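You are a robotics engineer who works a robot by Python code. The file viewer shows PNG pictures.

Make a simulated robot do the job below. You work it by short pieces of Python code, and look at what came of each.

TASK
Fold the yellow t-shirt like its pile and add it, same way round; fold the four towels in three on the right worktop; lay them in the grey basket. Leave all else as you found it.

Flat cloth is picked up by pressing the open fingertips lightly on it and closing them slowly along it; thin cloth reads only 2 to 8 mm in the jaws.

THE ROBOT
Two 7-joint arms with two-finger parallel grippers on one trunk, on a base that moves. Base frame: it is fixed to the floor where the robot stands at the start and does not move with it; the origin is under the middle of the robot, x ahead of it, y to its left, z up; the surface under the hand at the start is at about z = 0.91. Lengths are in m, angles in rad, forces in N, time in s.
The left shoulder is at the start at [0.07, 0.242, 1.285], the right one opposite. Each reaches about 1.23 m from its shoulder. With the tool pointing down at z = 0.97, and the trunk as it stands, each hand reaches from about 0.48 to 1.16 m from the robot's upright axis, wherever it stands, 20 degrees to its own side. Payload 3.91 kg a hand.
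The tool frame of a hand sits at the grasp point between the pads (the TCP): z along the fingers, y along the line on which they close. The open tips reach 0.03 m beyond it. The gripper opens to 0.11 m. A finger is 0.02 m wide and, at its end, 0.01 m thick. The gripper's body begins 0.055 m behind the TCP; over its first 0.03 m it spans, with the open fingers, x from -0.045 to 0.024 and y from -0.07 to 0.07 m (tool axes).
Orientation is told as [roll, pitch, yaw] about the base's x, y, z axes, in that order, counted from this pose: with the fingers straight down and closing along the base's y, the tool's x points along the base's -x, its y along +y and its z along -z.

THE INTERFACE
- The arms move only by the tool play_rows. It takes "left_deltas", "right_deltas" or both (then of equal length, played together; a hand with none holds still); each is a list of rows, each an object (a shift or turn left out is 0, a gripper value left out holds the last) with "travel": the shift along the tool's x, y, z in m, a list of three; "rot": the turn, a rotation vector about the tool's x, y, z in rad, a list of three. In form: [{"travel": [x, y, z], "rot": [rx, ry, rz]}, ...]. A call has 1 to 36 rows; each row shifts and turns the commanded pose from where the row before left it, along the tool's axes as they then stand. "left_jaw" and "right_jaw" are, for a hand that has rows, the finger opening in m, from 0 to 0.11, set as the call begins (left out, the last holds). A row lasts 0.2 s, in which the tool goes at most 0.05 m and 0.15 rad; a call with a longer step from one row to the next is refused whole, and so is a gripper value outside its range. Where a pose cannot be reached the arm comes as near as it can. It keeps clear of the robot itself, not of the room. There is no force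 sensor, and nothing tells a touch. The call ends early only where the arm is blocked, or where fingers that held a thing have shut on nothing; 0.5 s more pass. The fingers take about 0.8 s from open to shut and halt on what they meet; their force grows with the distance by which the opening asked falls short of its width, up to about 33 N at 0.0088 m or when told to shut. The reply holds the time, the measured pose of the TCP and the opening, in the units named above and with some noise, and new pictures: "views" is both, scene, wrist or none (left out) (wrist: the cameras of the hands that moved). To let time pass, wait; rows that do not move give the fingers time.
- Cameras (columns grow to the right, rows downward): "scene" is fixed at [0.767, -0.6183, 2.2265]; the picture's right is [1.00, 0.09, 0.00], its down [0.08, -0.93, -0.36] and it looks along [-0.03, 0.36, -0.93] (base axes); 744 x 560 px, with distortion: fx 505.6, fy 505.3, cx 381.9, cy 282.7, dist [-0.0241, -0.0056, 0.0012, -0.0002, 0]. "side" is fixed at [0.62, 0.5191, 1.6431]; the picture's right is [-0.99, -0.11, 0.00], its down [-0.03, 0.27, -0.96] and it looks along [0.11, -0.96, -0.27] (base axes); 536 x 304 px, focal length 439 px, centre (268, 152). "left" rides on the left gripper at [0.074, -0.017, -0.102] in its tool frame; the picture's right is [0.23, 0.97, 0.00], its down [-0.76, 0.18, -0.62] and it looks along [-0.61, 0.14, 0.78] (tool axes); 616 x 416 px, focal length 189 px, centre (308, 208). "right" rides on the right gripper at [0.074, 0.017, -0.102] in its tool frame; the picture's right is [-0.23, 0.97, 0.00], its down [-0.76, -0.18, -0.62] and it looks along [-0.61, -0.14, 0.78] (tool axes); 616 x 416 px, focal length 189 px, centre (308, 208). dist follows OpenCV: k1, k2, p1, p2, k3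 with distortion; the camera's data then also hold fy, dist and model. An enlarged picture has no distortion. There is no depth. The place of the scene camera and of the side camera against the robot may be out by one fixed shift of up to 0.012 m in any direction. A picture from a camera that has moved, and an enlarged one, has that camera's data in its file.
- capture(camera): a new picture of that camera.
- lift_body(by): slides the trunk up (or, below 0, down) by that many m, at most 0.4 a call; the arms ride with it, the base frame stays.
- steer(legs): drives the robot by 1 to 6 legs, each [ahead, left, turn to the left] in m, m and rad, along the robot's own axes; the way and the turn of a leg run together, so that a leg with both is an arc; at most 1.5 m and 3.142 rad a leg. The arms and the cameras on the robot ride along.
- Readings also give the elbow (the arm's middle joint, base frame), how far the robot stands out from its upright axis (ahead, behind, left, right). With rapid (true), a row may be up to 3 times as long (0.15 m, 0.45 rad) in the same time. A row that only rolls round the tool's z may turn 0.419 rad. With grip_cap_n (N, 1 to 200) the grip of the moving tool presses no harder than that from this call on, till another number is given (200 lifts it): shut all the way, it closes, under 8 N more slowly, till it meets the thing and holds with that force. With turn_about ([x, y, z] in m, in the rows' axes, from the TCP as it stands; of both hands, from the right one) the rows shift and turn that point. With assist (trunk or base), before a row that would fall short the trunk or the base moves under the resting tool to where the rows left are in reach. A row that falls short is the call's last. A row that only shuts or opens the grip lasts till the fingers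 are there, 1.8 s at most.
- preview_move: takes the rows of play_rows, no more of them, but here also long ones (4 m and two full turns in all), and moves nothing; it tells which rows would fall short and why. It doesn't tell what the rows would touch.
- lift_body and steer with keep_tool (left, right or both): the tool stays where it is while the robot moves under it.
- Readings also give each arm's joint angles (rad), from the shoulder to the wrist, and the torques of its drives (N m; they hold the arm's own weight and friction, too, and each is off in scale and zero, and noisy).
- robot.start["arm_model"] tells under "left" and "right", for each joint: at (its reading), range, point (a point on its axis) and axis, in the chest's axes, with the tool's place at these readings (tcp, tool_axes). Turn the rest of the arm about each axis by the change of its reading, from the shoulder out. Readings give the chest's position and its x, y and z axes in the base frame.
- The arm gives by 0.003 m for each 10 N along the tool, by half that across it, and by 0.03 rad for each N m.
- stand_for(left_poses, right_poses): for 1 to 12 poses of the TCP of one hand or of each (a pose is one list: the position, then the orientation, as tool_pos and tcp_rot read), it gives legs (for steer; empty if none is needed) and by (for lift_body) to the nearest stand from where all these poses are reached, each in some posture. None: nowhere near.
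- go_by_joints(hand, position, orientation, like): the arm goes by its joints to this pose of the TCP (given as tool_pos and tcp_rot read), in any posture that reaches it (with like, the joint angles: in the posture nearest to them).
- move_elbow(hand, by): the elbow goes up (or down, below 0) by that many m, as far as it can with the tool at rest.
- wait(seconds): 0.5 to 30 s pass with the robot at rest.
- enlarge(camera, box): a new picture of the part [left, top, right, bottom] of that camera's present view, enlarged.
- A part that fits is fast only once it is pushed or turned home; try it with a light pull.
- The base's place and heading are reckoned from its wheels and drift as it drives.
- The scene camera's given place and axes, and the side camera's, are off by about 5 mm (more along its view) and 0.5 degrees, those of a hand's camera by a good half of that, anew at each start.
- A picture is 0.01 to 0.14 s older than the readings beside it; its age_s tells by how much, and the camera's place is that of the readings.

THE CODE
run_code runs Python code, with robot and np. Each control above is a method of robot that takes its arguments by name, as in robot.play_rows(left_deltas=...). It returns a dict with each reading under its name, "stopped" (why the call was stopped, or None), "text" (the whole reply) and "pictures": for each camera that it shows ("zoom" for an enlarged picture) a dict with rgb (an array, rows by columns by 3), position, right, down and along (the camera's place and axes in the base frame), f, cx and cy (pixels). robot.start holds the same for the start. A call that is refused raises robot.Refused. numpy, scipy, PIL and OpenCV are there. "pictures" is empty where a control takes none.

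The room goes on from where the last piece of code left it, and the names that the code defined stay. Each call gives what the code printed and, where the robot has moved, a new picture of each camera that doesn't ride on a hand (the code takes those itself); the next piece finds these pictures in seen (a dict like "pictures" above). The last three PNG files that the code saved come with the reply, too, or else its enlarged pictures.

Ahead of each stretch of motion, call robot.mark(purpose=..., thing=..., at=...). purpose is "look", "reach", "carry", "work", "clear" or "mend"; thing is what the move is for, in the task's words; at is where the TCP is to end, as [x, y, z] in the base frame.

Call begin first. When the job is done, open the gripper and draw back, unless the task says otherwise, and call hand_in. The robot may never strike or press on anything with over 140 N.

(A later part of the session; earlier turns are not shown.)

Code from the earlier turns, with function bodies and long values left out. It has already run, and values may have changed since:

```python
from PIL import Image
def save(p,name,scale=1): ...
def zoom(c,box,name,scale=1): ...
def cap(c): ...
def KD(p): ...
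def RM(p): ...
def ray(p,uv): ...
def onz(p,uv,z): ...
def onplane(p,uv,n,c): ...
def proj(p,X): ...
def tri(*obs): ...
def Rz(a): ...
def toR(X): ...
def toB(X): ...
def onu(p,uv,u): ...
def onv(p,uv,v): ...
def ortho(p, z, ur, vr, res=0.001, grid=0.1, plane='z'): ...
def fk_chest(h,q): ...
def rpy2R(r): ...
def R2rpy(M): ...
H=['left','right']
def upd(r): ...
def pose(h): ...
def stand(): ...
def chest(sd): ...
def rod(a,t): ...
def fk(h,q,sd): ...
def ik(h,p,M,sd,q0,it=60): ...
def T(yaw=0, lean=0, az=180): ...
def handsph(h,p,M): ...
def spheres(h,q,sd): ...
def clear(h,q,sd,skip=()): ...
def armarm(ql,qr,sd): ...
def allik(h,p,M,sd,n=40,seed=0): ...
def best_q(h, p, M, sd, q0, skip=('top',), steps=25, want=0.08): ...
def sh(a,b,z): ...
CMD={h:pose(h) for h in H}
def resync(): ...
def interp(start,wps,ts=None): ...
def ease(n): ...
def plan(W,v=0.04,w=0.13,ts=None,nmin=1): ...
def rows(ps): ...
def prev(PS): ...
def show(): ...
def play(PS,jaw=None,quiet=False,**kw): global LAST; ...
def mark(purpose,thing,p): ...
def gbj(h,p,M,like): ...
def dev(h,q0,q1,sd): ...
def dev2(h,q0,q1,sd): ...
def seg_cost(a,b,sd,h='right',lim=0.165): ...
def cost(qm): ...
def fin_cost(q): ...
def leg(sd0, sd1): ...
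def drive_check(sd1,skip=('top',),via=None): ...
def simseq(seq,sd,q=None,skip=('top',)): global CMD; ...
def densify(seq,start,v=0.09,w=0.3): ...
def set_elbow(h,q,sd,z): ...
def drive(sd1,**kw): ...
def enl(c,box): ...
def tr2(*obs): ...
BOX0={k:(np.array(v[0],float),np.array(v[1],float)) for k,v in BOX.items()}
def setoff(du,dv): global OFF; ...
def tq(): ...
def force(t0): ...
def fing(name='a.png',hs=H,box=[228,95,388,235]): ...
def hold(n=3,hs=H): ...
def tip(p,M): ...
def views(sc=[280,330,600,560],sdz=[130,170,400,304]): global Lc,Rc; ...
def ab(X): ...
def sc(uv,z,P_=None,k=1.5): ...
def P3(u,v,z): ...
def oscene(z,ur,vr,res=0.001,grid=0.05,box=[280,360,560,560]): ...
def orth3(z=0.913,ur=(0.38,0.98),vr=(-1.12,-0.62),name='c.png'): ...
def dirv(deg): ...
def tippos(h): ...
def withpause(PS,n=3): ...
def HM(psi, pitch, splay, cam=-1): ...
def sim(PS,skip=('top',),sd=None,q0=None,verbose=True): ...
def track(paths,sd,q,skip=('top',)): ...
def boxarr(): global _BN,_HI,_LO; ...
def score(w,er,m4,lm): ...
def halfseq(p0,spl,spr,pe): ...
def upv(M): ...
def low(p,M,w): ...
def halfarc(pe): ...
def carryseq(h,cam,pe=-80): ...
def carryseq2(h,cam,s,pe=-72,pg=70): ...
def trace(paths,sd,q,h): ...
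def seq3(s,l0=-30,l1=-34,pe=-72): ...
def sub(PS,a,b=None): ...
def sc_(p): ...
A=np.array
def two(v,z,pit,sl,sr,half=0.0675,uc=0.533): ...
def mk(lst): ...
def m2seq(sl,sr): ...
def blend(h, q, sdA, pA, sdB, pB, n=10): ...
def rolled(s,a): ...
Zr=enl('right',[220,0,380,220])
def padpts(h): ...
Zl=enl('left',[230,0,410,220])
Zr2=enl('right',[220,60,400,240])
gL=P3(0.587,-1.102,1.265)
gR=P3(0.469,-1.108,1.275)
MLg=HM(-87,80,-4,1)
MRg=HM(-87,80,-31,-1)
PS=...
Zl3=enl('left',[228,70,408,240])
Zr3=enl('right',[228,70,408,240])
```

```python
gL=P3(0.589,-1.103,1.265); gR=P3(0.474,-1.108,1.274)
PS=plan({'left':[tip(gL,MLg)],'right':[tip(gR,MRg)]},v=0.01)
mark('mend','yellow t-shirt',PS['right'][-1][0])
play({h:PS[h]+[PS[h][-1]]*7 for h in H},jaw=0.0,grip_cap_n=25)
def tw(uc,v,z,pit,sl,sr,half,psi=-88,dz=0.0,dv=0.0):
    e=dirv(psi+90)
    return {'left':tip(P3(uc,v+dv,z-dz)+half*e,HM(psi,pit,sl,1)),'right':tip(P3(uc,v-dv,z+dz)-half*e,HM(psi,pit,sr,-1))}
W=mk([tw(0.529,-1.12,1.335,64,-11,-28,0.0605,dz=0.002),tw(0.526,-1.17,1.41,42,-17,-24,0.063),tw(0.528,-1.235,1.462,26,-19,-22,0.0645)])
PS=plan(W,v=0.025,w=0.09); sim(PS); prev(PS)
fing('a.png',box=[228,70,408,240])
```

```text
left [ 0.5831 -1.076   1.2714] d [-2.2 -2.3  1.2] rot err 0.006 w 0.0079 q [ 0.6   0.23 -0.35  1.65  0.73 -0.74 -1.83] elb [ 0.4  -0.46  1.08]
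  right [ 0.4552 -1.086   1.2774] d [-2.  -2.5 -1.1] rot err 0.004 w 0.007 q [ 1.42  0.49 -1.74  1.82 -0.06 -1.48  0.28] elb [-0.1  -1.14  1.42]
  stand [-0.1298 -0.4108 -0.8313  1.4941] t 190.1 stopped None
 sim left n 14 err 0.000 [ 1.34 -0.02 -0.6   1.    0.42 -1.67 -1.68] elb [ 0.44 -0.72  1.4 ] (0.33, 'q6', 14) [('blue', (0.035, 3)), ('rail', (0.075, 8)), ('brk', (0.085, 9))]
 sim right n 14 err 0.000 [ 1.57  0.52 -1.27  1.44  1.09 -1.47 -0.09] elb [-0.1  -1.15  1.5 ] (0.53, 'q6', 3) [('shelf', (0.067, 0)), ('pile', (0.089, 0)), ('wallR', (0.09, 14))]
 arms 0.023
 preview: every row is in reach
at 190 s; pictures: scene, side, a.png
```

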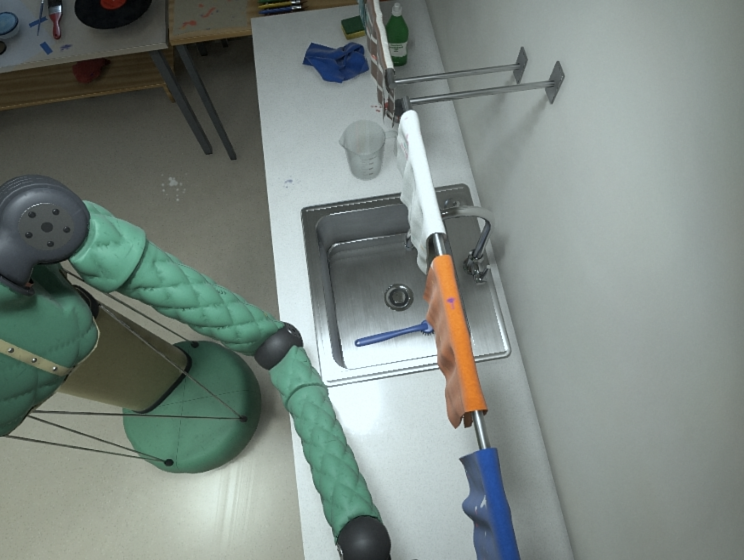

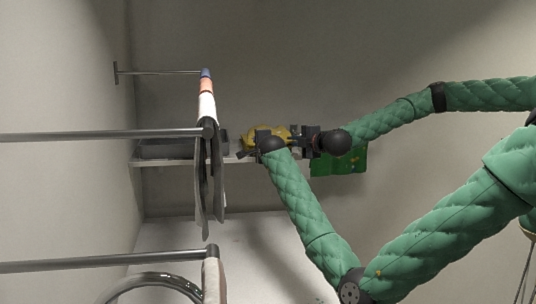

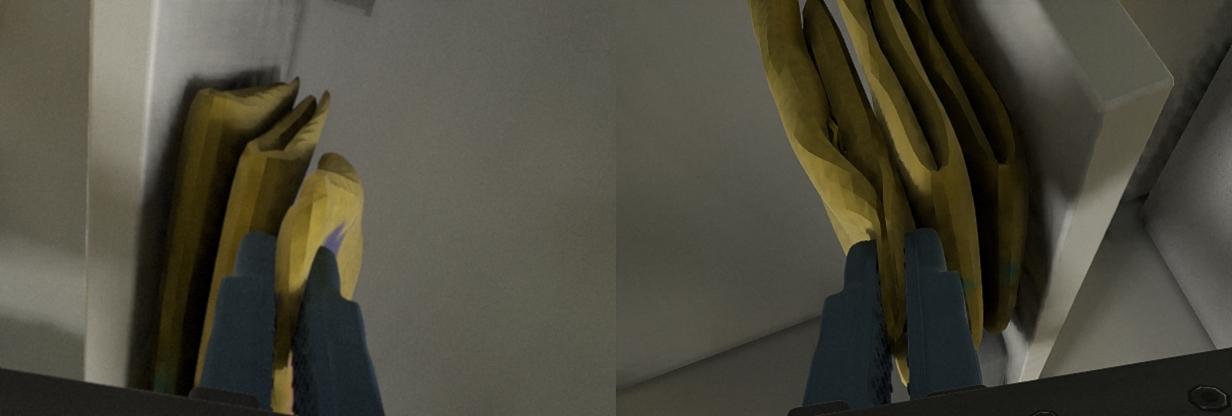

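```python
W=mk([tw(0.528,-1.118,1.335,64,-12,-28,0.06,dz=0.002),tw(0.526,-1.17,1.41,42,-17,-24,0.062),tw(0.528,-1.235,1.462,26,-19,-22,0.0635)])
PS=plan(W,v=0.025,w=0.09)
mark('mend','yellow t-shirt',PS['right'][-1][0])
play(PS)
fing('a.png',box=[160,20,440,250]); Zd=enl('side',[215,60,335,165]); save(Zd,'b.png',2)
```

```text
left [ 0.578  -1.223   1.4873] d [-3.2 -2.3 -0.2] rot err 0.003 w 0.0076 q [ 1.33 -0.01 -0.59  1.04  0.42 -1.7  -1.68] elb [ 0.43 -0.71  1.4 ]
  right [ 0.4497 -1.2289  1.486 ] d [-3.2 -3.5 -1. ] rot err 0.006 w 0.0069 q [ 1.57  0.52 -1.26  1.46  1.08 -1.48 -0.07] elb [-0.11 -1.15  1.51]
  stand [-0.1298 -0.4108 -0.8313  1.4967] t 194.2 stopped None
at 195 s; pictures: scene, side, a.png, b.png
```

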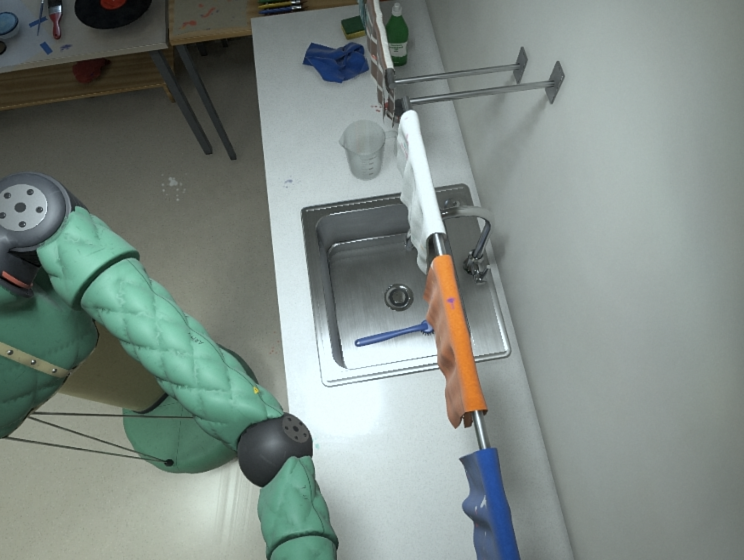

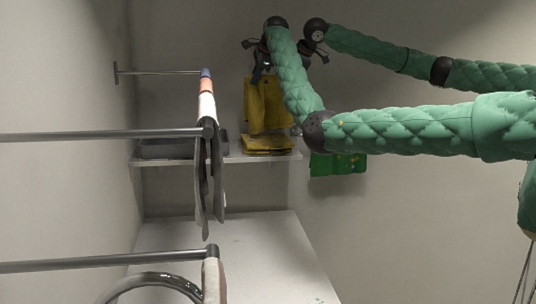

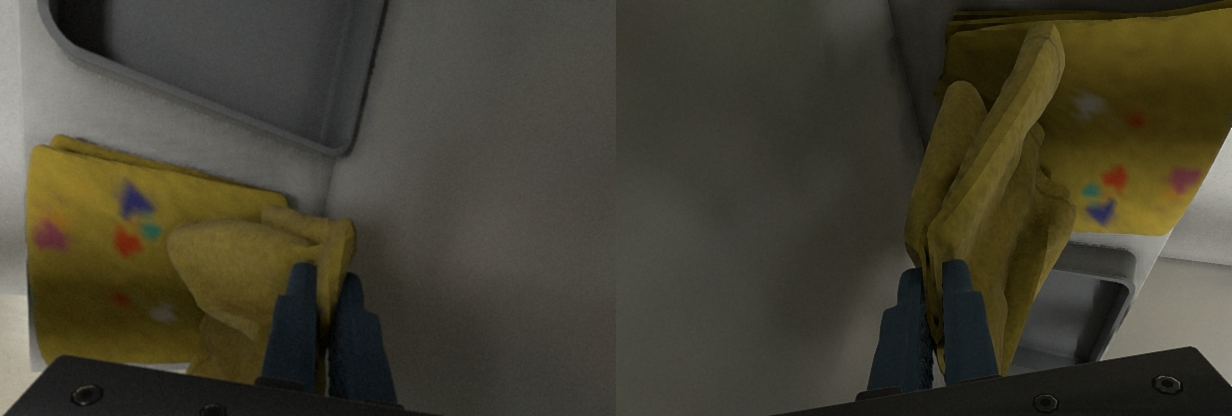

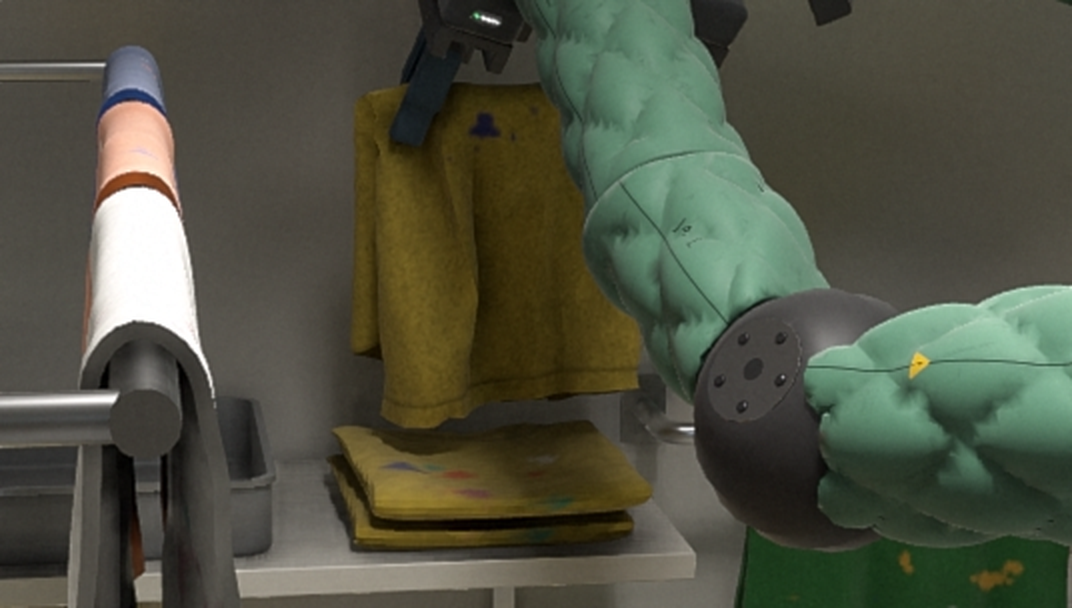

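```python
Zl4=enl('left',[160,20,440,250]); Zr4=enl('right',[160,20,440,250])
print('lobe',tr2((Zl4,A([168,243])),(Zr4,A([1075-616,207]))))
print('R hem corner',onu(Zr4,A([1055-616,27]),0.445),onu(Zr4,A([1055-616,27]),0.455),'R chest corner',onu(Zr4,A([962-616,80]),0.445),onu(Zr4,A([962-616,80]),0.46))
print('L chest corner',onu(Zl4,A([266,207]),0.61),onu(Zl4,A([266,207]),0.62))
print('L pile',[toR(onz(Zl4,A(uv),1.252)).round(3) for uv in [(35,147),(285,195),(42,360)]])
print('R pile',[toR(onz(Zr4,A(uv),1.254)).round(3) for uv in [(950-616,30),(1228-616,8),(1170-616,234),(936-616,90)]])
for uv in [(380,418),(430,428),(470,400),(636,388),(354,352)]: print(uv,onv(Zd,A(uv)/2,-1.24).round(3))
for pl,sl,pr,sr in [(26,-25,26,-22),(38,-26,26,-22),(40,-28,24,-21)]:
    W={'left':[tip(tippos('left')+P3(0.003,0,0.001),HM(-88,pl,sl,1))],'right':[tip(tippos('right'),HM(-88,pr,sr,-1))]}
    sim(plan(W))
```

```text
lobe (array([ 0.5711, -1.1979,  1.2822]), [0.0032, 0.0032])
R hem corner [ 0.445  -1.2325  1.2798] [ 0.455  -1.2367  1.2547] R chest corner [ 0.445  -1.2723  1.3341] [ 0.46   -1.2844  1.3044]
L chest corner [ 0.61   -1.1195  1.6718] [ 0.62   -1.3406  1.0987]
L pile [array([ 0.616, -1.109,  1.252]), array([ 0.633, -1.298,  1.252]), array([ 0.452, -1.112,  1.252])]
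R pile [array([ 0.454, -1.31 ,  1.254]), array([ 0.451, -1.144,  1.254]), array([ 0.617, -1.113,  1.254]), array([ 0.493, -1.329,  1.254])]
(380, 418) [ 0.586 -1.24   1.276]
(430, 428) [ 0.553 -1.24   1.268]
(470, 400) [ 0.527 -1.24   1.286]
(636, 388) [ 0.418 -1.24   1.291]
(354, 352) [ 0.602 -1.24   1.32 ]
 sim left n 1 err 0.000 [ 1.33 -0.01 -0.65  1.03  0.34 -1.67 -1.65] elb [ 0.44 -0.72  1.39] (0.33, 'q6', 0) [('wallR', (0.089, 1)), ('rail', (0.121, 0)), ('blue', (0.138, 0))]
 sim right n 1 err 0.000 [ 1.56  0.52 -1.26  1.44  1.08 -1.47 -0.09] elb [-0.1  -1.15  1.5 ] (0.53, 'q6', 0) [('wallR', (0.09, 0)), ('grail', (0.235, 1)), ('green', (0.243, 1))]
 arms 0.006
 sim left n 2 err 0.000 [ 1.25  0.03 -0.62  1.18  0.3  -1.53 -1.56] elb [ 0.45 -0.69  1.35] (0.33, 'q6', 0) [('wallR', (0.092, 0)), ('rail', (0.115, 2)), ('blue', (0.122, 2))]
 sim right n 2 err 0.000 [ 1.56  0.52 -1.26  1.44  1.08 -1.47 -0.09] elb [-0.1  -1.15  1.5 ] (0.53, 'q6', 0) [('wallR', (0.09, 0)), ('grail', (0.235, 2)), ('green', (0.243, 2))]
 arms 0.010
 sim left n 3 err 0.000 [ 1.23  0.03 -0.63  1.2   0.26 -1.51 -1.52] elb [ 0.45 -0.69  1.34] (0.33, 'q6', 0) [('wallR', (0.092, 0)), ('rail', (0.118, 3)), ('blue', (0.123, 3))]
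 sim right n 3 err 0.000 [ 1.56  0.51 -1.25  1.42  1.11 -1.49 -0.1 ] elb [-0.1  -1.15  1.5 ] (0.51, 'q6', 3) [('wallR', (0.087, 3)), ('grail', (0.235, 3)), ('green', (0.243, 3))]
 arms 0.002
at 198 s; pictures: 380_zoom.png, 381_zoom.png
```

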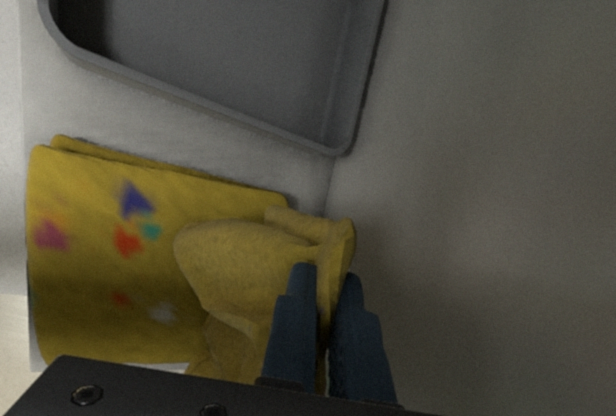

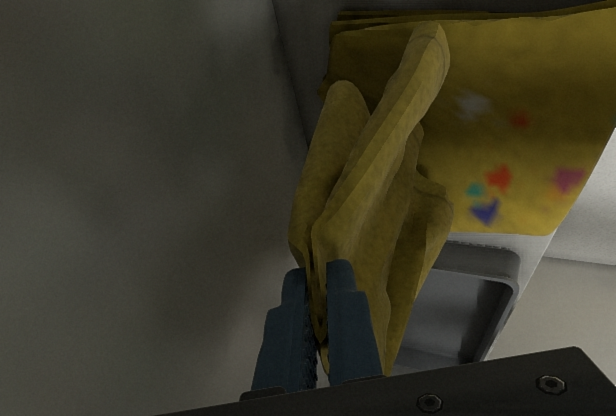

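```python
W={'left':[tip(P3(0.600,-1.283,1.462),HM(-88,46,-27,1))],'right':[tip(P3(0.468,-1.288,1.462),HM(-88,33,-23,-1))]}
PS=plan(W,v=0.02,w=0.08); sim(PS); prev(PS)
mark('carry','yellow t-shirt',P3(0.47,-1.12,1.28))
play(PS)
fing('a.png',box=[160,20,440,250]); Zd=enl('side',[215,60,335,165]); save(Zd,'b.png',2)
```

```text
sim left n 6 err 0.000 [ 1.26 -0.02 -0.61  1.07  0.25 -1.34 -1.5 ] elb [ 0.43 -0.71  1.36] (0.33, 'q6', 0) [('wallR', (0.07, 6)), ('rail', (0.121, 0)), ('blue', (0.137, 1))]
 sim right n 6 err 0.000 [ 1.57  0.53 -1.29  1.39  0.98 -1.39 -0.16] elb [-0.1  -1.15  1.5 ] (0.53, 'q6', 0) [('wallR', (0.052, 6)), ('grail', (0.233, 6)), ('pile', (0.234, 6))]
 arms 0.011
 preview: every row is in reach
  left [ 0.5822 -1.2666  1.4812] d [-3.5 -2.3  0.6] rot err 0.007 w 0.0075 q [ 1.25 -0.01 -0.61  1.11  0.25 -1.36 -1.5 ] elb [ 0.43 -0.7   1.36]
  right [ 0.4534 -1.2771  1.4837] d [-2.3 -3.7 -1.5] rot err 0.005 w 0.0069 q [ 1.58  0.53 -1.3   1.41  0.99 -1.4  -0.15] elb [-0.12 -1.15  1.51]
  stand [-0.1298 -0.4108 -0.8313  1.4967] t 202.4 stopped None
at 203 s; pictures: scene, side, a.png, b.png
```

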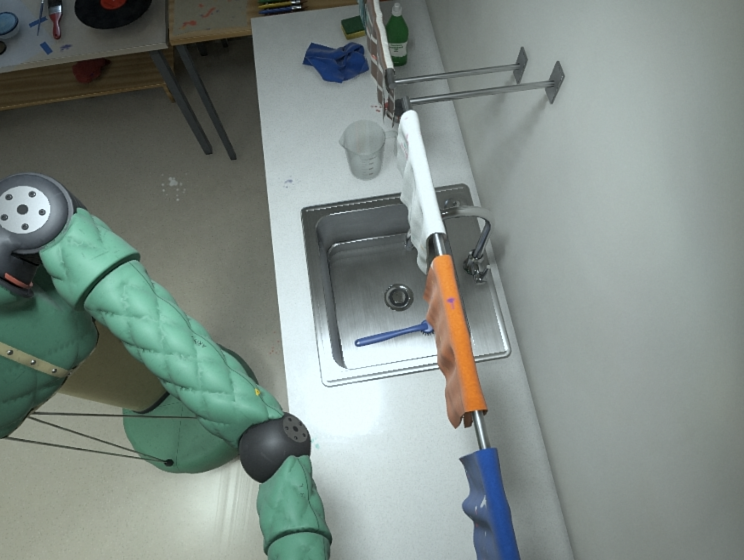

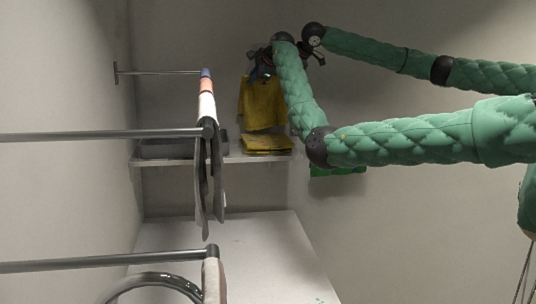

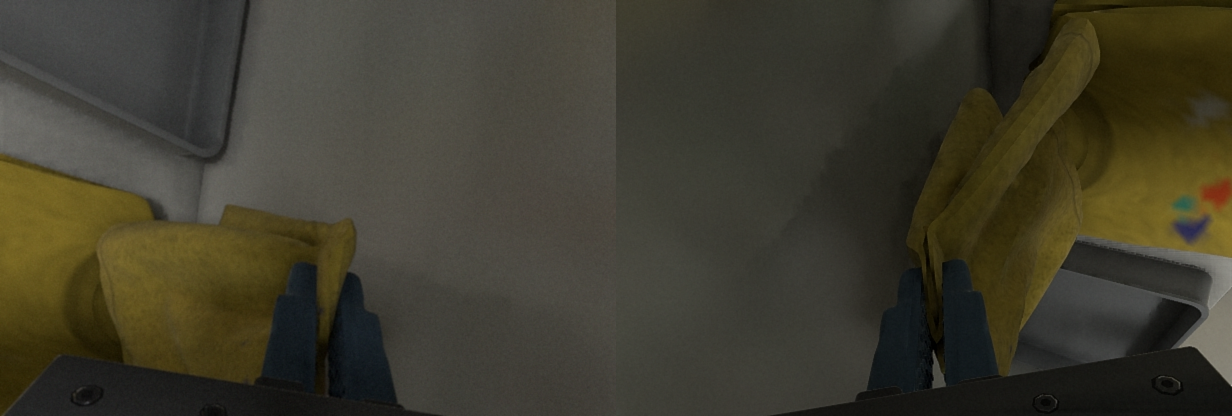

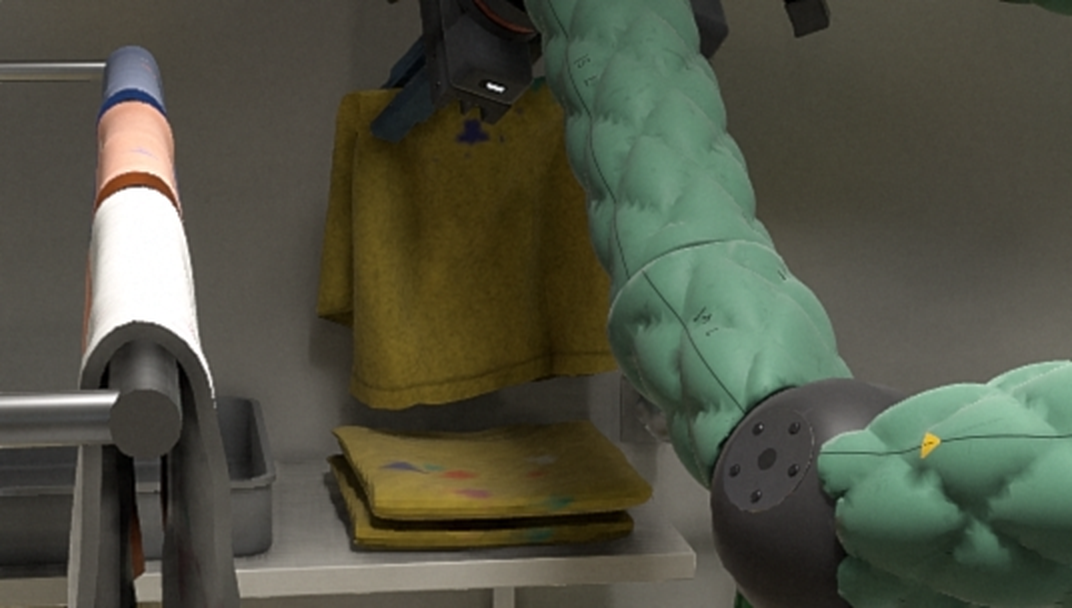

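```python
Zl4=enl('left',[160,20,440,250]); Zr4=enl('right',[160,20,440,250])
# register the side camera on the left fingertip
P_=padpts('left'); print({k:(proj(Zd,toB(X))[0]*2).round(0) for k,X in P_.items()})
print('hem +u corner',tr2((Zl4,A([108,232])),(Zr4,A([1078-616,232]))))
for z in (1.28,1.29,1.30):
    print(z,'L hem',[toR(onz(Zl4,A(uv),z)).round(3) for uv in [(115,224),(98,250),(122,350)]],'R hem',[toR(onz(Zr4,A([uv[0]-616,uv[1]]),z)).round(3) for uv in [(1085,16),(1098,60),(1062,135),(1082,200)]])
for z in (1.31,1.32,1.33): print(z,'L chest',toR(onz(Zl4,A([226,205]),z)).round(3),'R chest',toR(onz(Zr4,A([978-616,88]),z)).round(3))
for uv,v_ in [((352,398),-1.26),((400,410),-1.26),((545,378),-1.29),((615,370),-1.28),((320,317),-1.33),((335,428),-1.30),((372,515),-1.115),((652,497),-1.12)]: print(uv,onv(Zd,A(uv)/2,v_).round(3))
print('wall',[toR(onz(Zl4,A(uv),1.22)).round(3) for uv in [(200,200)]],[toR(onz(Zr4,A(uv),1.22)).round(3) for uv in [(992-616,80),(985-616,10)]])
```

```text
{(-1, -1): array([367., 127.]), (-1, 1): array([365., 118.]), (1, -1): array([340., 119.]), (1, 1): array([339., 110.])}
hem +u corner (array([ 0.5995, -1.2628,  1.2853]), [0.001, 0.001])
1.28 L hem [array([ 0.606, -1.267,  1.28 ]), array([ 0.586, -1.259,  1.28 ]), array([ 0.513, -1.283,  1.28 ])] R hem [array([ 0.446, -1.289,  1.28 ]), array([ 0.467, -1.277,  1.28 ]), array([ 0.515, -1.292,  1.28 ]), array([ 0.569, -1.268,  1.28 ])]
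1.29 L hem [array([ 0.606, -1.264,  1.29 ]), array([ 0.586, -1.255,  1.29 ]), array([ 0.516, -1.279,  1.29 ])] R hem [array([ 0.442, -1.286,  1.29 ]), array([ 0.462, -1.275,  1.29 ]), array([ 0.508, -1.29 ,  1.29 ]), array([ 0.56 , -1.266,  1.29 ])]
1.3 L hem [array([ 0.605, -1.26 ,  1.3  ]), array([ 0.587, -1.252,  1.3  ]), array([ 0.519, -1.275,  1.3  ])] R hem [array([ 0.438, -1.284,  1.3  ]), array([ 0.457, -1.274,  1.3  ]), array([ 0.501, -1.287,  1.3  ]), array([ 0.551, -1.265,  1.3  ])]
1.31 L chest [ 0.641 -1.333  1.31 ] R chest [ 0.471 -1.343  1.31 ]
1.32 L chest [ 0.639 -1.326  1.32 ] R chest [ 0.465 -1.338  1.32 ]
1.33 L chest [ 0.637 -1.319  1.33 ] R chest [ 0.459 -1.333  1.33 ]
(352, 398) [ 0.602 -1.26   1.285]
(400, 410) [ 0.571 -1.26   1.276]
(545, 378) [ 0.47  -1.29   1.288]
(615, 370) [ 0.425 -1.28   1.294]
(320, 317) [ 0.617 -1.33   1.326]
(335, 428) [ 0.61  -1.3    1.256]
(372, 515) [ 0.602 -1.115  1.246]
(652, 497) [ 0.431 -1.12   1.249]
wall [array([ 0.652, -1.364,  1.22 ])] [array([ 0.515, -1.373,  1.22 ]), array([ 0.467, -1.377,  1.22 ])]
at 204 s; pictures: 388_zoom.png, 389_zoom.png
```

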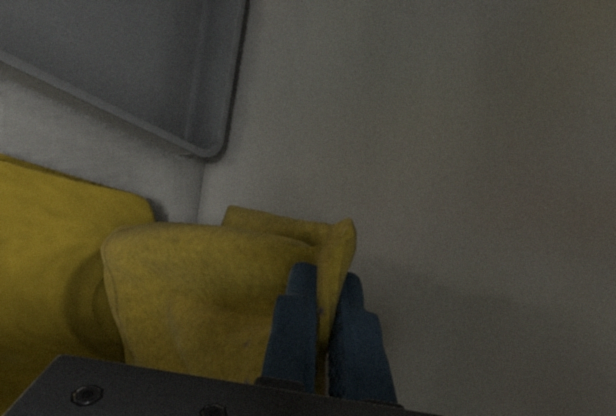

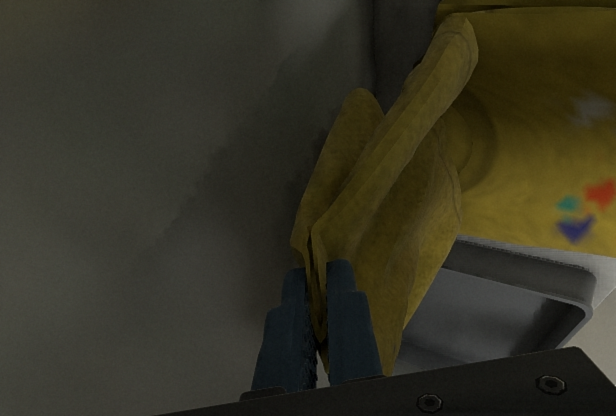

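```python
def tw2(pl,pr,pitl,pitr,sl,sr,psi=-88): return {'left':tip(P3(*pl),HM(psi,pitl,sl,1)),'right':tip(P3(*pr),HM(psi,pitr,sr,-1))}
W=mk([tw2((0.604,-1.325,1.452),(0.473,-1.322,1.452),50,42,-26,-23),
      tw2((0.604,-1.318,1.432),(0.474,-1.316,1.432),50,44,-25,-23),
      tw2((0.603,-1.28,1.419),(0.473,-1.281,1.419),51,47,-24,-24),
      tw2((0.601,-1.222,1.393),(0.472,-1.226,1.393),56,54,-22,-24),
      tw2((0.599,-1.167,1.338),(0.471,-1.172,1.338),66,66,-21,-24),
      tw2((0.597,-1.137,1.272),(0.470,-1.143,1.274),78,78,-20,-24)])
PS=plan(W,v=0.02,w=0.08); sim(PS); prev(PS)
mark('carry','yellow t-shirt',PS['right'][-1][0])
play(PS)
fing('a.png',box=[180,0,440,250]); Zd=enl('side',[225,105,325,170]); save(Zd,'b.png',2)
```

```text
sim left n 20 err 0.000 [ 0.66  0.21 -0.47  1.61  0.22 -0.74 -1.39] elb [ 0.41 -0.5   1.09] (0.33, 'q2', 3) [('wallR', (0.035, 3)), ('shelf', (0.044, 20)), ('blue', (0.059, 17))]
 sim right n 20 err 0.000 [ 1.41  0.47 -1.7   1.75  0.   -1.54  0.26] elb [-0.08 -1.14  1.41] (0.46, 'q6', 20) [('wallR', (0.033, 3)), ('shelf', (0.043, 20)), ('pile', (0.062, 17))]
 arms 0.004
 preview: every row is in reach
  left [ 0.5835 -1.111   1.2795] d [-2.3 -1.2  1.6] rot err 0.004 w 0.0072 q [ 0.66  0.21 -0.46  1.63  0.22 -0.76 -1.4 ] elb [ 0.4  -0.5   1.09]
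  right [ 0.4544 -1.1191  1.2794] d [-2.5 -2.4 -0.3] rot err 0.003 w 0.0069 q [ 1.42  0.47 -1.7   1.76  0.01 -1.55  0.26] elb [-0.09 -1.13  1.42]
  stand [-0.1298 -0.4108 -0.8313  1.4943] t 208.7 stopped None
at 209 s; pictures: scene, side, a.png, b.png
```

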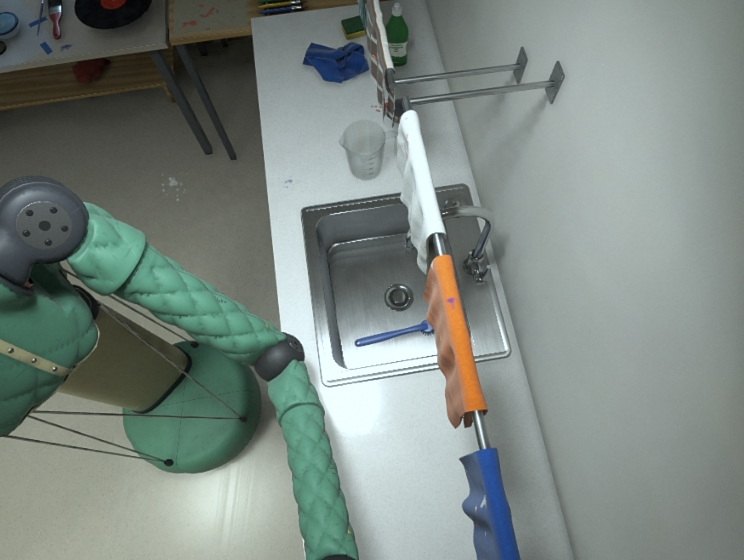

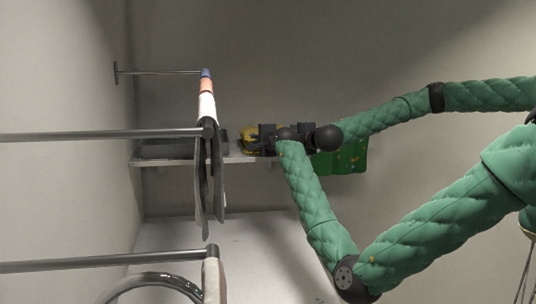

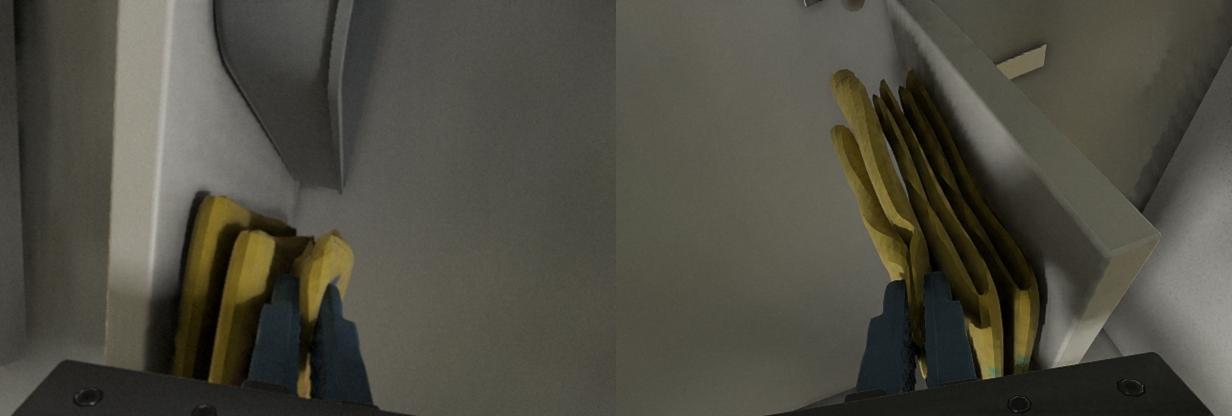

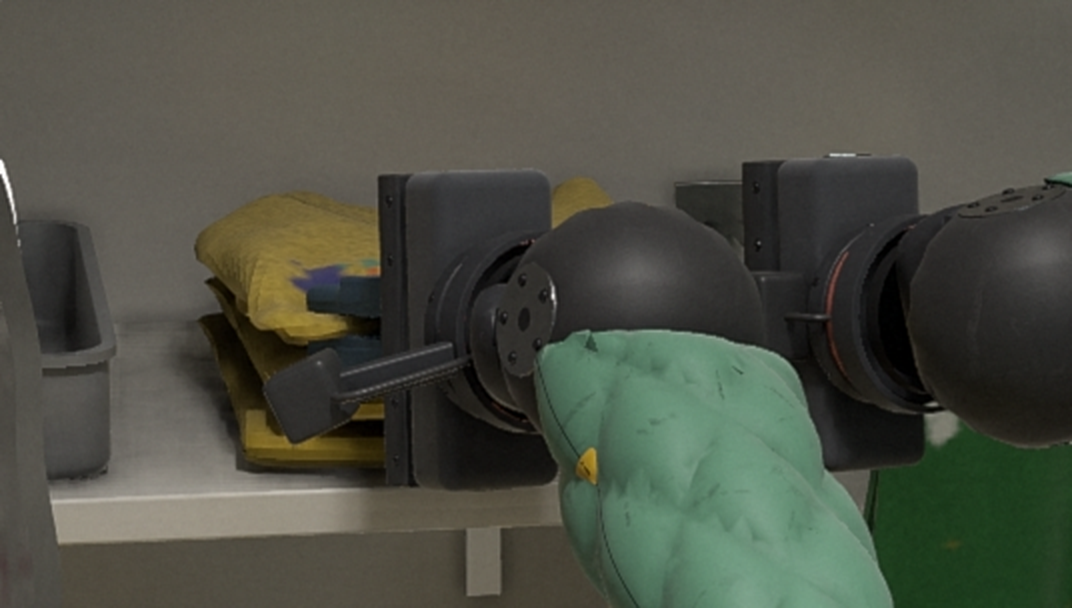

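```python
W=mk([tw2((0.596,-1.132,1.279),(0.469,-1.138,1.281),79,79,-20,-24),
      tw2((0.588,-1.085,1.284),(0.457,-1.088,1.286),80,80,-18,-25),
      tw2((0.570,-1.05,1.33),(0.435,-1.055,1.34),66,62,-14,-28)])
PS=plan(W,v=0.018,w=0.08); PS={h:[PS[h][0],PS[h][0]]+PS[h] for h in H}; sim(PS)
mark('clear','yellow t-shirt',PS['right'][-1][0])
play(PS,jaw=0.028)
fing('a.png',box=[180,0,440,250]); Zd=enl('side',[225,105,325,170]); save(Zd,'b.png',2)
```

```text
sim left n 14 err 0.000 [ 0.71  0.36 -0.49  1.84  0.48 -1.11 -1.43] elb [ 0.48 -0.45  1.13] (0.6, 'q2', 0) [('shelf', (0.044, 2)), ('pile', (0.061, 0)), ('blue', (0.066, 11))]
 sim right n 14 err 0.000 [ 1.43  0.52 -1.53  1.98  0.3  -1.62  0.25] elb [-0.1  -1.15  1.43] (0.36, 'q6', 7) [('shelf', (0.043, 0)), ('pile', (0.063, 0)), ('wallR', (0.144, 14))]
 arms 0.022
  left [ 0.5592 -1.0256  1.3428] d [-2.6 -1.9  1. ] rot err 0.004 w 0.0282 q [ 0.72  0.37 -0.49  1.86  0.47 -1.11 -1.42] elb [ 0.47 -0.44  1.13]
  right [ 0.4178 -1.0349  1.3518] d [-2.4 -2.8 -0.6] rot err 0.005 w 0.0279 q [ 1.44  0.52 -1.53  1.98  0.3  -1.62  0.24] elb [-0.11 -1.14  1.43]
  stand [-0.1298 -0.4108 -0.8313  1.4941] t 213.0 stopped None
at 213 s; pictures: scene, side, a.png, b.png
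```

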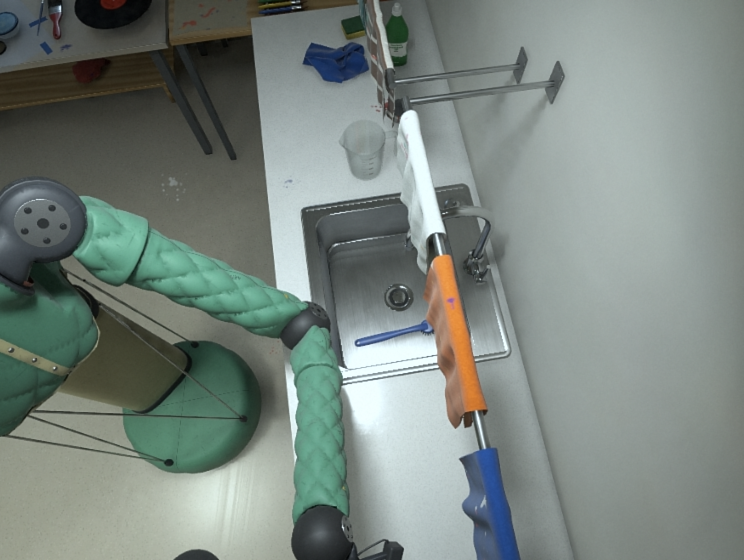

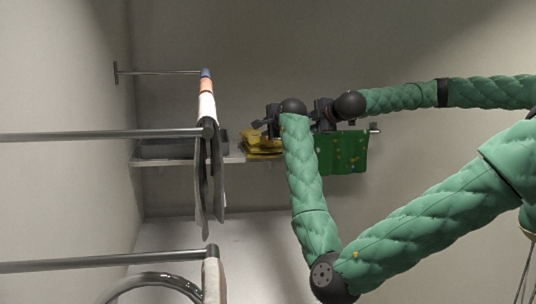

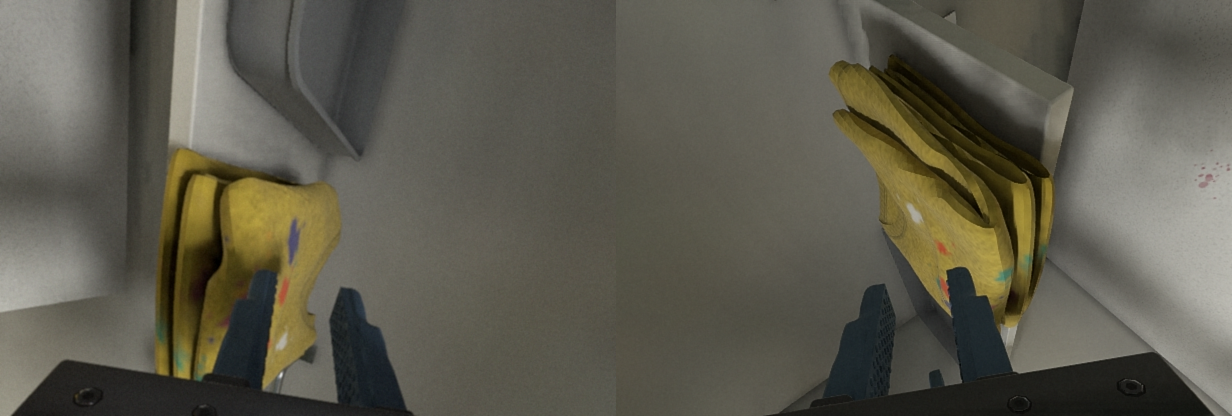

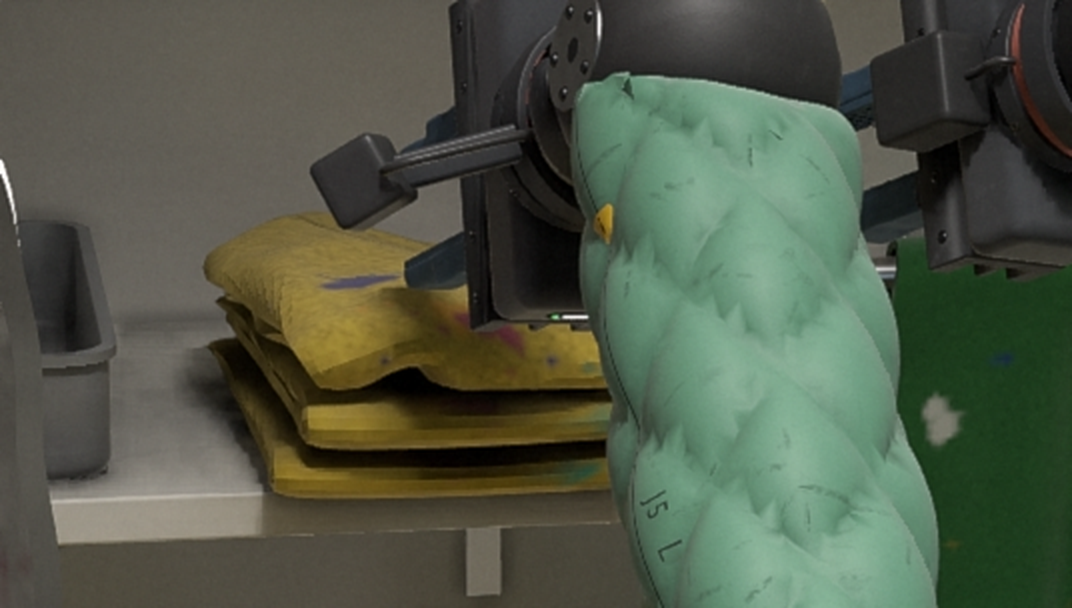

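```python
Zl5=enl('left',[230,70,370,250]); Zr5=enl('right',[280,10,420,220]); save(Zl5,'a.png',2); save(Zr5,'b.png',2)
Zl4=enl('left',[180,0,440,250]); Zr4=enl('right',[180,0,440,250])
for nm,a,b in [('teal bottom',(160,332),(429,253)),('teal top',(180,358),(412,260)),('teal new',(199,372),(388,275)),('white',(283,338),(297,212)),('red',(284,290),(329,288))]:
    print(nm,tr2((Zl4,A(a)),(Zr4,A(b))))
Image.fromarray(np.hstack([ortho(Zl4,1.275,(0.38,0.70),(-1.40,-1.04),res=0.0006,grid=0.05),ortho(Zr4,1.275,(0.38,0.70),(-1.40,-1.04),res=0.0006,grid=0.05)])).save('c.png')
```

```text
teal bottom (array([ 0.5091, -1.0719,  1.2311]), [0.0026, 0.0026])
teal top (array([ 0.4973, -1.0701,  1.2506]), [0.0027, 0.0027])
teal new (array([ 0.4946, -1.0691,  1.27  ]), [0.0049, 0.0049])
white (array([ 0.4975, -1.165 ,  1.2856]), [0.0027, 0.0027])
red (array([ 0.5509, -1.1206,  1.2934]), [0.0023, 0.0023])
at 213 s; pictures: a.png, b.png, c.png
```

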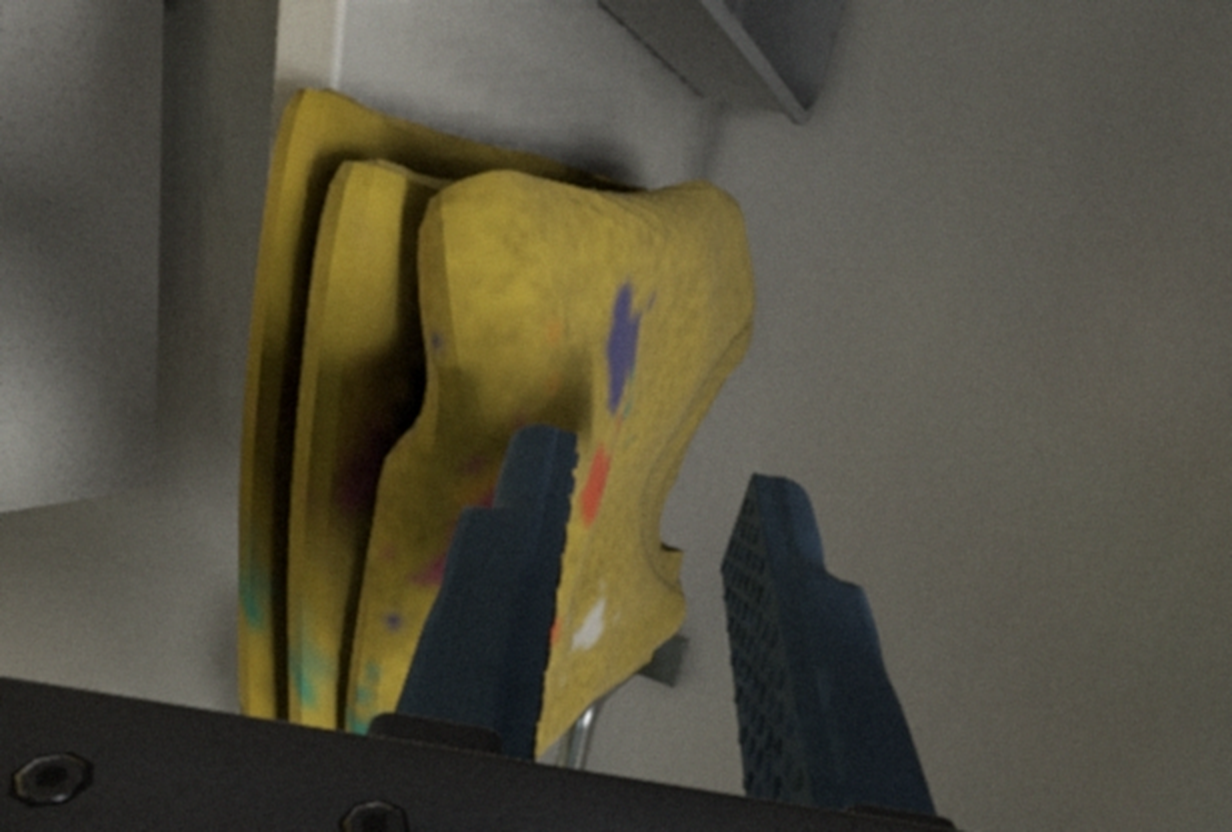

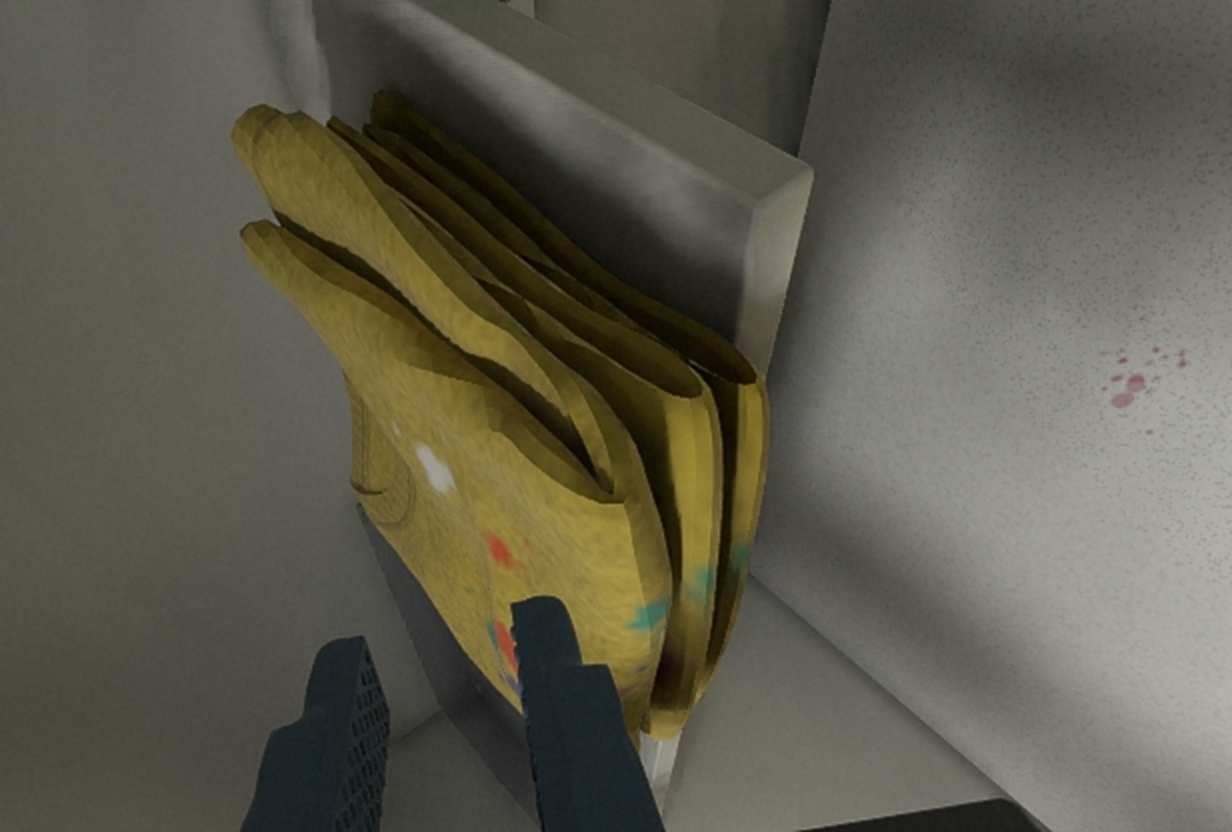

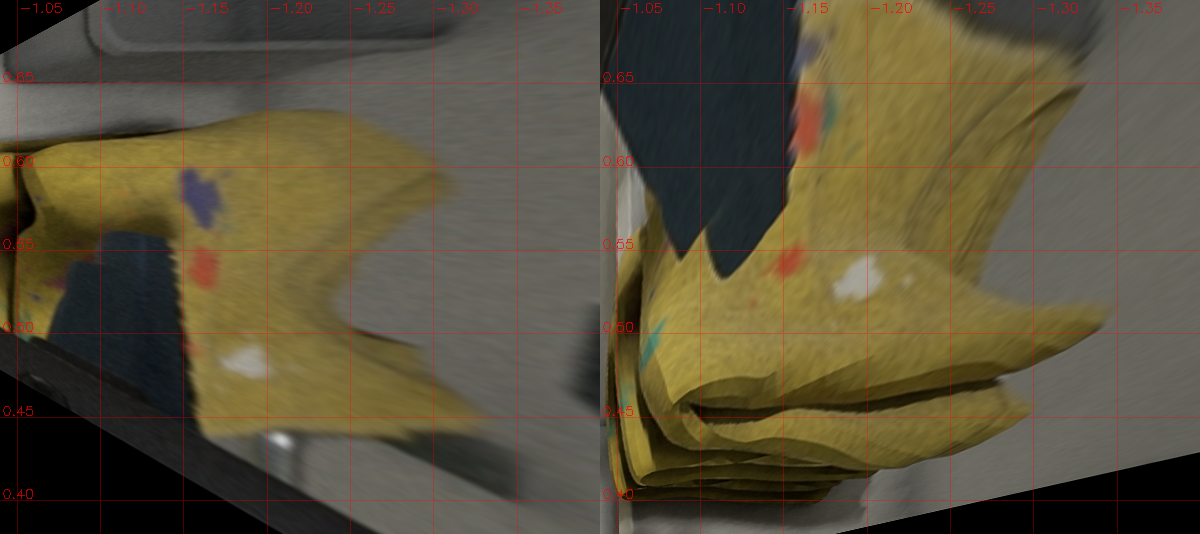

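```python
BOX0['basket']=(A([0.668,-1.345,1.22])-OFF,A([0.99,-1.112,1.282])-OFF); setoff(*OFF[:2]); boxarr()
def back(p,M,w=0.11): # outer tip edge of the lower finger at p
    return tip(np.array(p)+upv(M)*(w/2+0.01),M)
def iron(ul,ur,v,z,pit=81,sl=-9,sr=-14):
    return {'left':back(P3(ul,v+0.004,z),HM(-88,pit,sl,1)),'right':back(P3(ur,v,z),HM(-88,pit,sr,-1))}
W1=mk([iron(0.575,0.445,-1.12,1.322,74,-12,-22),iron(0.592,0.472,-1.235,1.318),iron(0.594,0.474,-1.255,1.30),iron(0.594,0.474,-1.255,1.250)])
PS=plan(W1,v=0.025,w=0.09); q=sim(PS,skip=('top','pile')); prev(PS)
keep=dict(CMD); CMD.update({h:PS[h][-1] for h in H})
PS2=plan(mk([iron(0.601,0.481,-1.297,1.250)]),v=0.012); q=sim(PS2,q0=q,skip=('top','pile')); CMD.update(keep)
for h in H:
    C,Rr=handsph(h,*PS2[h][-1]); print(h,np.c_[C,Rr].round(3)[-4:])
```

```text
sim left n 14 err 0.000 [ 0.89  0.13 -0.56  1.28  0.57 -0.57 -1.62] elb [ 0.44 -0.59  1.18] (0.53, 'q2', 12) [('basket', (0.019, 14)), ('shelf', (0.04, 14)), ('blue', (0.045, 8))]
 sim right n 14 err 0.000 [ 1.46  0.46 -1.68  1.52  0.05 -1.51  0.19] elb [-0.07 -1.14  1.43] (0.38, 'q6', 4) [('shelf', (0.04, 14)), ('grail', (0.104, 14)), ('green', (0.11, 14))]
 arms 0.015
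 preview: every row is in reach
 sim left n 5 err 0.000 [ 0.96  0.08 -0.58  1.13  0.61 -0.51 -1.66] elb [ 0.43 -0.63  1.21] (0.48, 'q2', 5) [('basket', (0.016, 5)), ('shelf', (0.04, 5)), ('blue', (0.076, 0))]
 sim right n 5 err 0.000 [ 1.46  0.46 -1.67  1.44  0.05 -1.42  0.19] elb [-0.07 -1.14  1.43] (0.5, 'q6', 0) [('shelf', (0.04, 5)), ('grail', (0.064, 5)), ('green', (0.073, 5))]
 arms 0.015
left [[ 0.568 -1.134  1.341  0.04 ]
 [ 0.655 -1.147  1.321  0.026]
 [ 0.619 -1.131  1.324  0.018]
 [ 0.538 -1.164  1.337  0.025]]
right [[ 0.433 -1.141  1.341  0.04 ]
 [ 0.363 -1.192  1.316  0.026]
 [ 0.388 -1.161  1.321  0.018]
 [ 0.474 -1.155  1.338  0.025]]
at 213 s; pictures: scene, side
```

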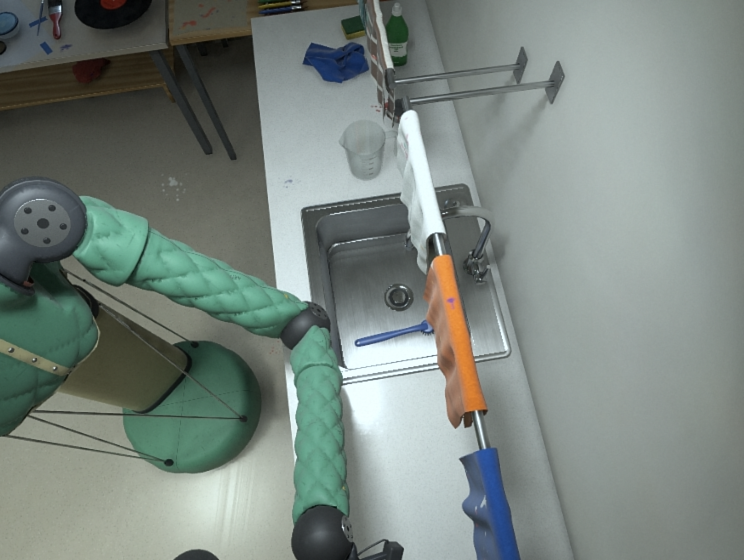

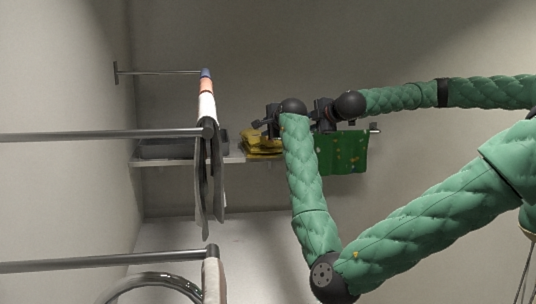

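```python
W1=mk([iron(0.568,0.432,-1.055,1.322,70,-13,-25),iron(0.58,0.452,-1.14,1.326,77,-11,-19),iron(0.592,0.472,-1.235,1.318),iron(0.594,0.474,-1.252,1.30),iron(0.594,0.474,-1.252,1.250)])
PS=plan(W1,v=0.025,w=0.09); q=sim(PS,skip=('top','pile'))
mark('mend','pile of t-shirts',PS['right'][-1][0])
t0=tq()
play(PS,jaw=0.11,grip_cap_n=25)
fing('a.png',box=[200,20,460,270]); Zd=enl('side',[225,105,325,170]); save(Zd,'b.png',2)
```

```text
sim left n 16 err 0.000 [ 0.88  0.13 -0.55  1.29  0.57 -0.58 -1.62] elb [ 0.44 -0.59  1.17] (0.53, 'q2', 13) [('basket', (0.019, 16)), ('shelf', (0.04, 16)), ('blue', (0.042, 9))]
 sim right n 16 err 0.000 [ 1.46  0.46 -1.68  1.53  0.05 -1.51  0.2 ] elb [-0.07 -1.14  1.43] (0.32, 'q6', 4) [('shelf', (0.04, 16)), ('grail', (0.107, 16)), ('green', (0.113, 16))]
 arms 0.015
  left [ 0.5808 -1.2319  1.335 ] d [-7.9 -2.9 16.2] rot err 0.022 w 0.1056 q [ 0.9   0.14 -0.56  1.29  0.58 -0.57 -1.63] elb [ 0.43 -0.59  1.18]
  right [ 0.4587 -1.2381  1.3343] d [-7.4 -4.4 15.5] rot err 0.027 w 0.1044 q [ 1.47  0.46 -1.67  1.53  0.03 -1.52  0.2 ] elb [-0.08 -1.13  1.44]
  stand [-0.13   -0.4109 -0.8333  1.4946] t 216.6 stopped None
at 217 s; pictures: scene, side, a.png, b.png
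```

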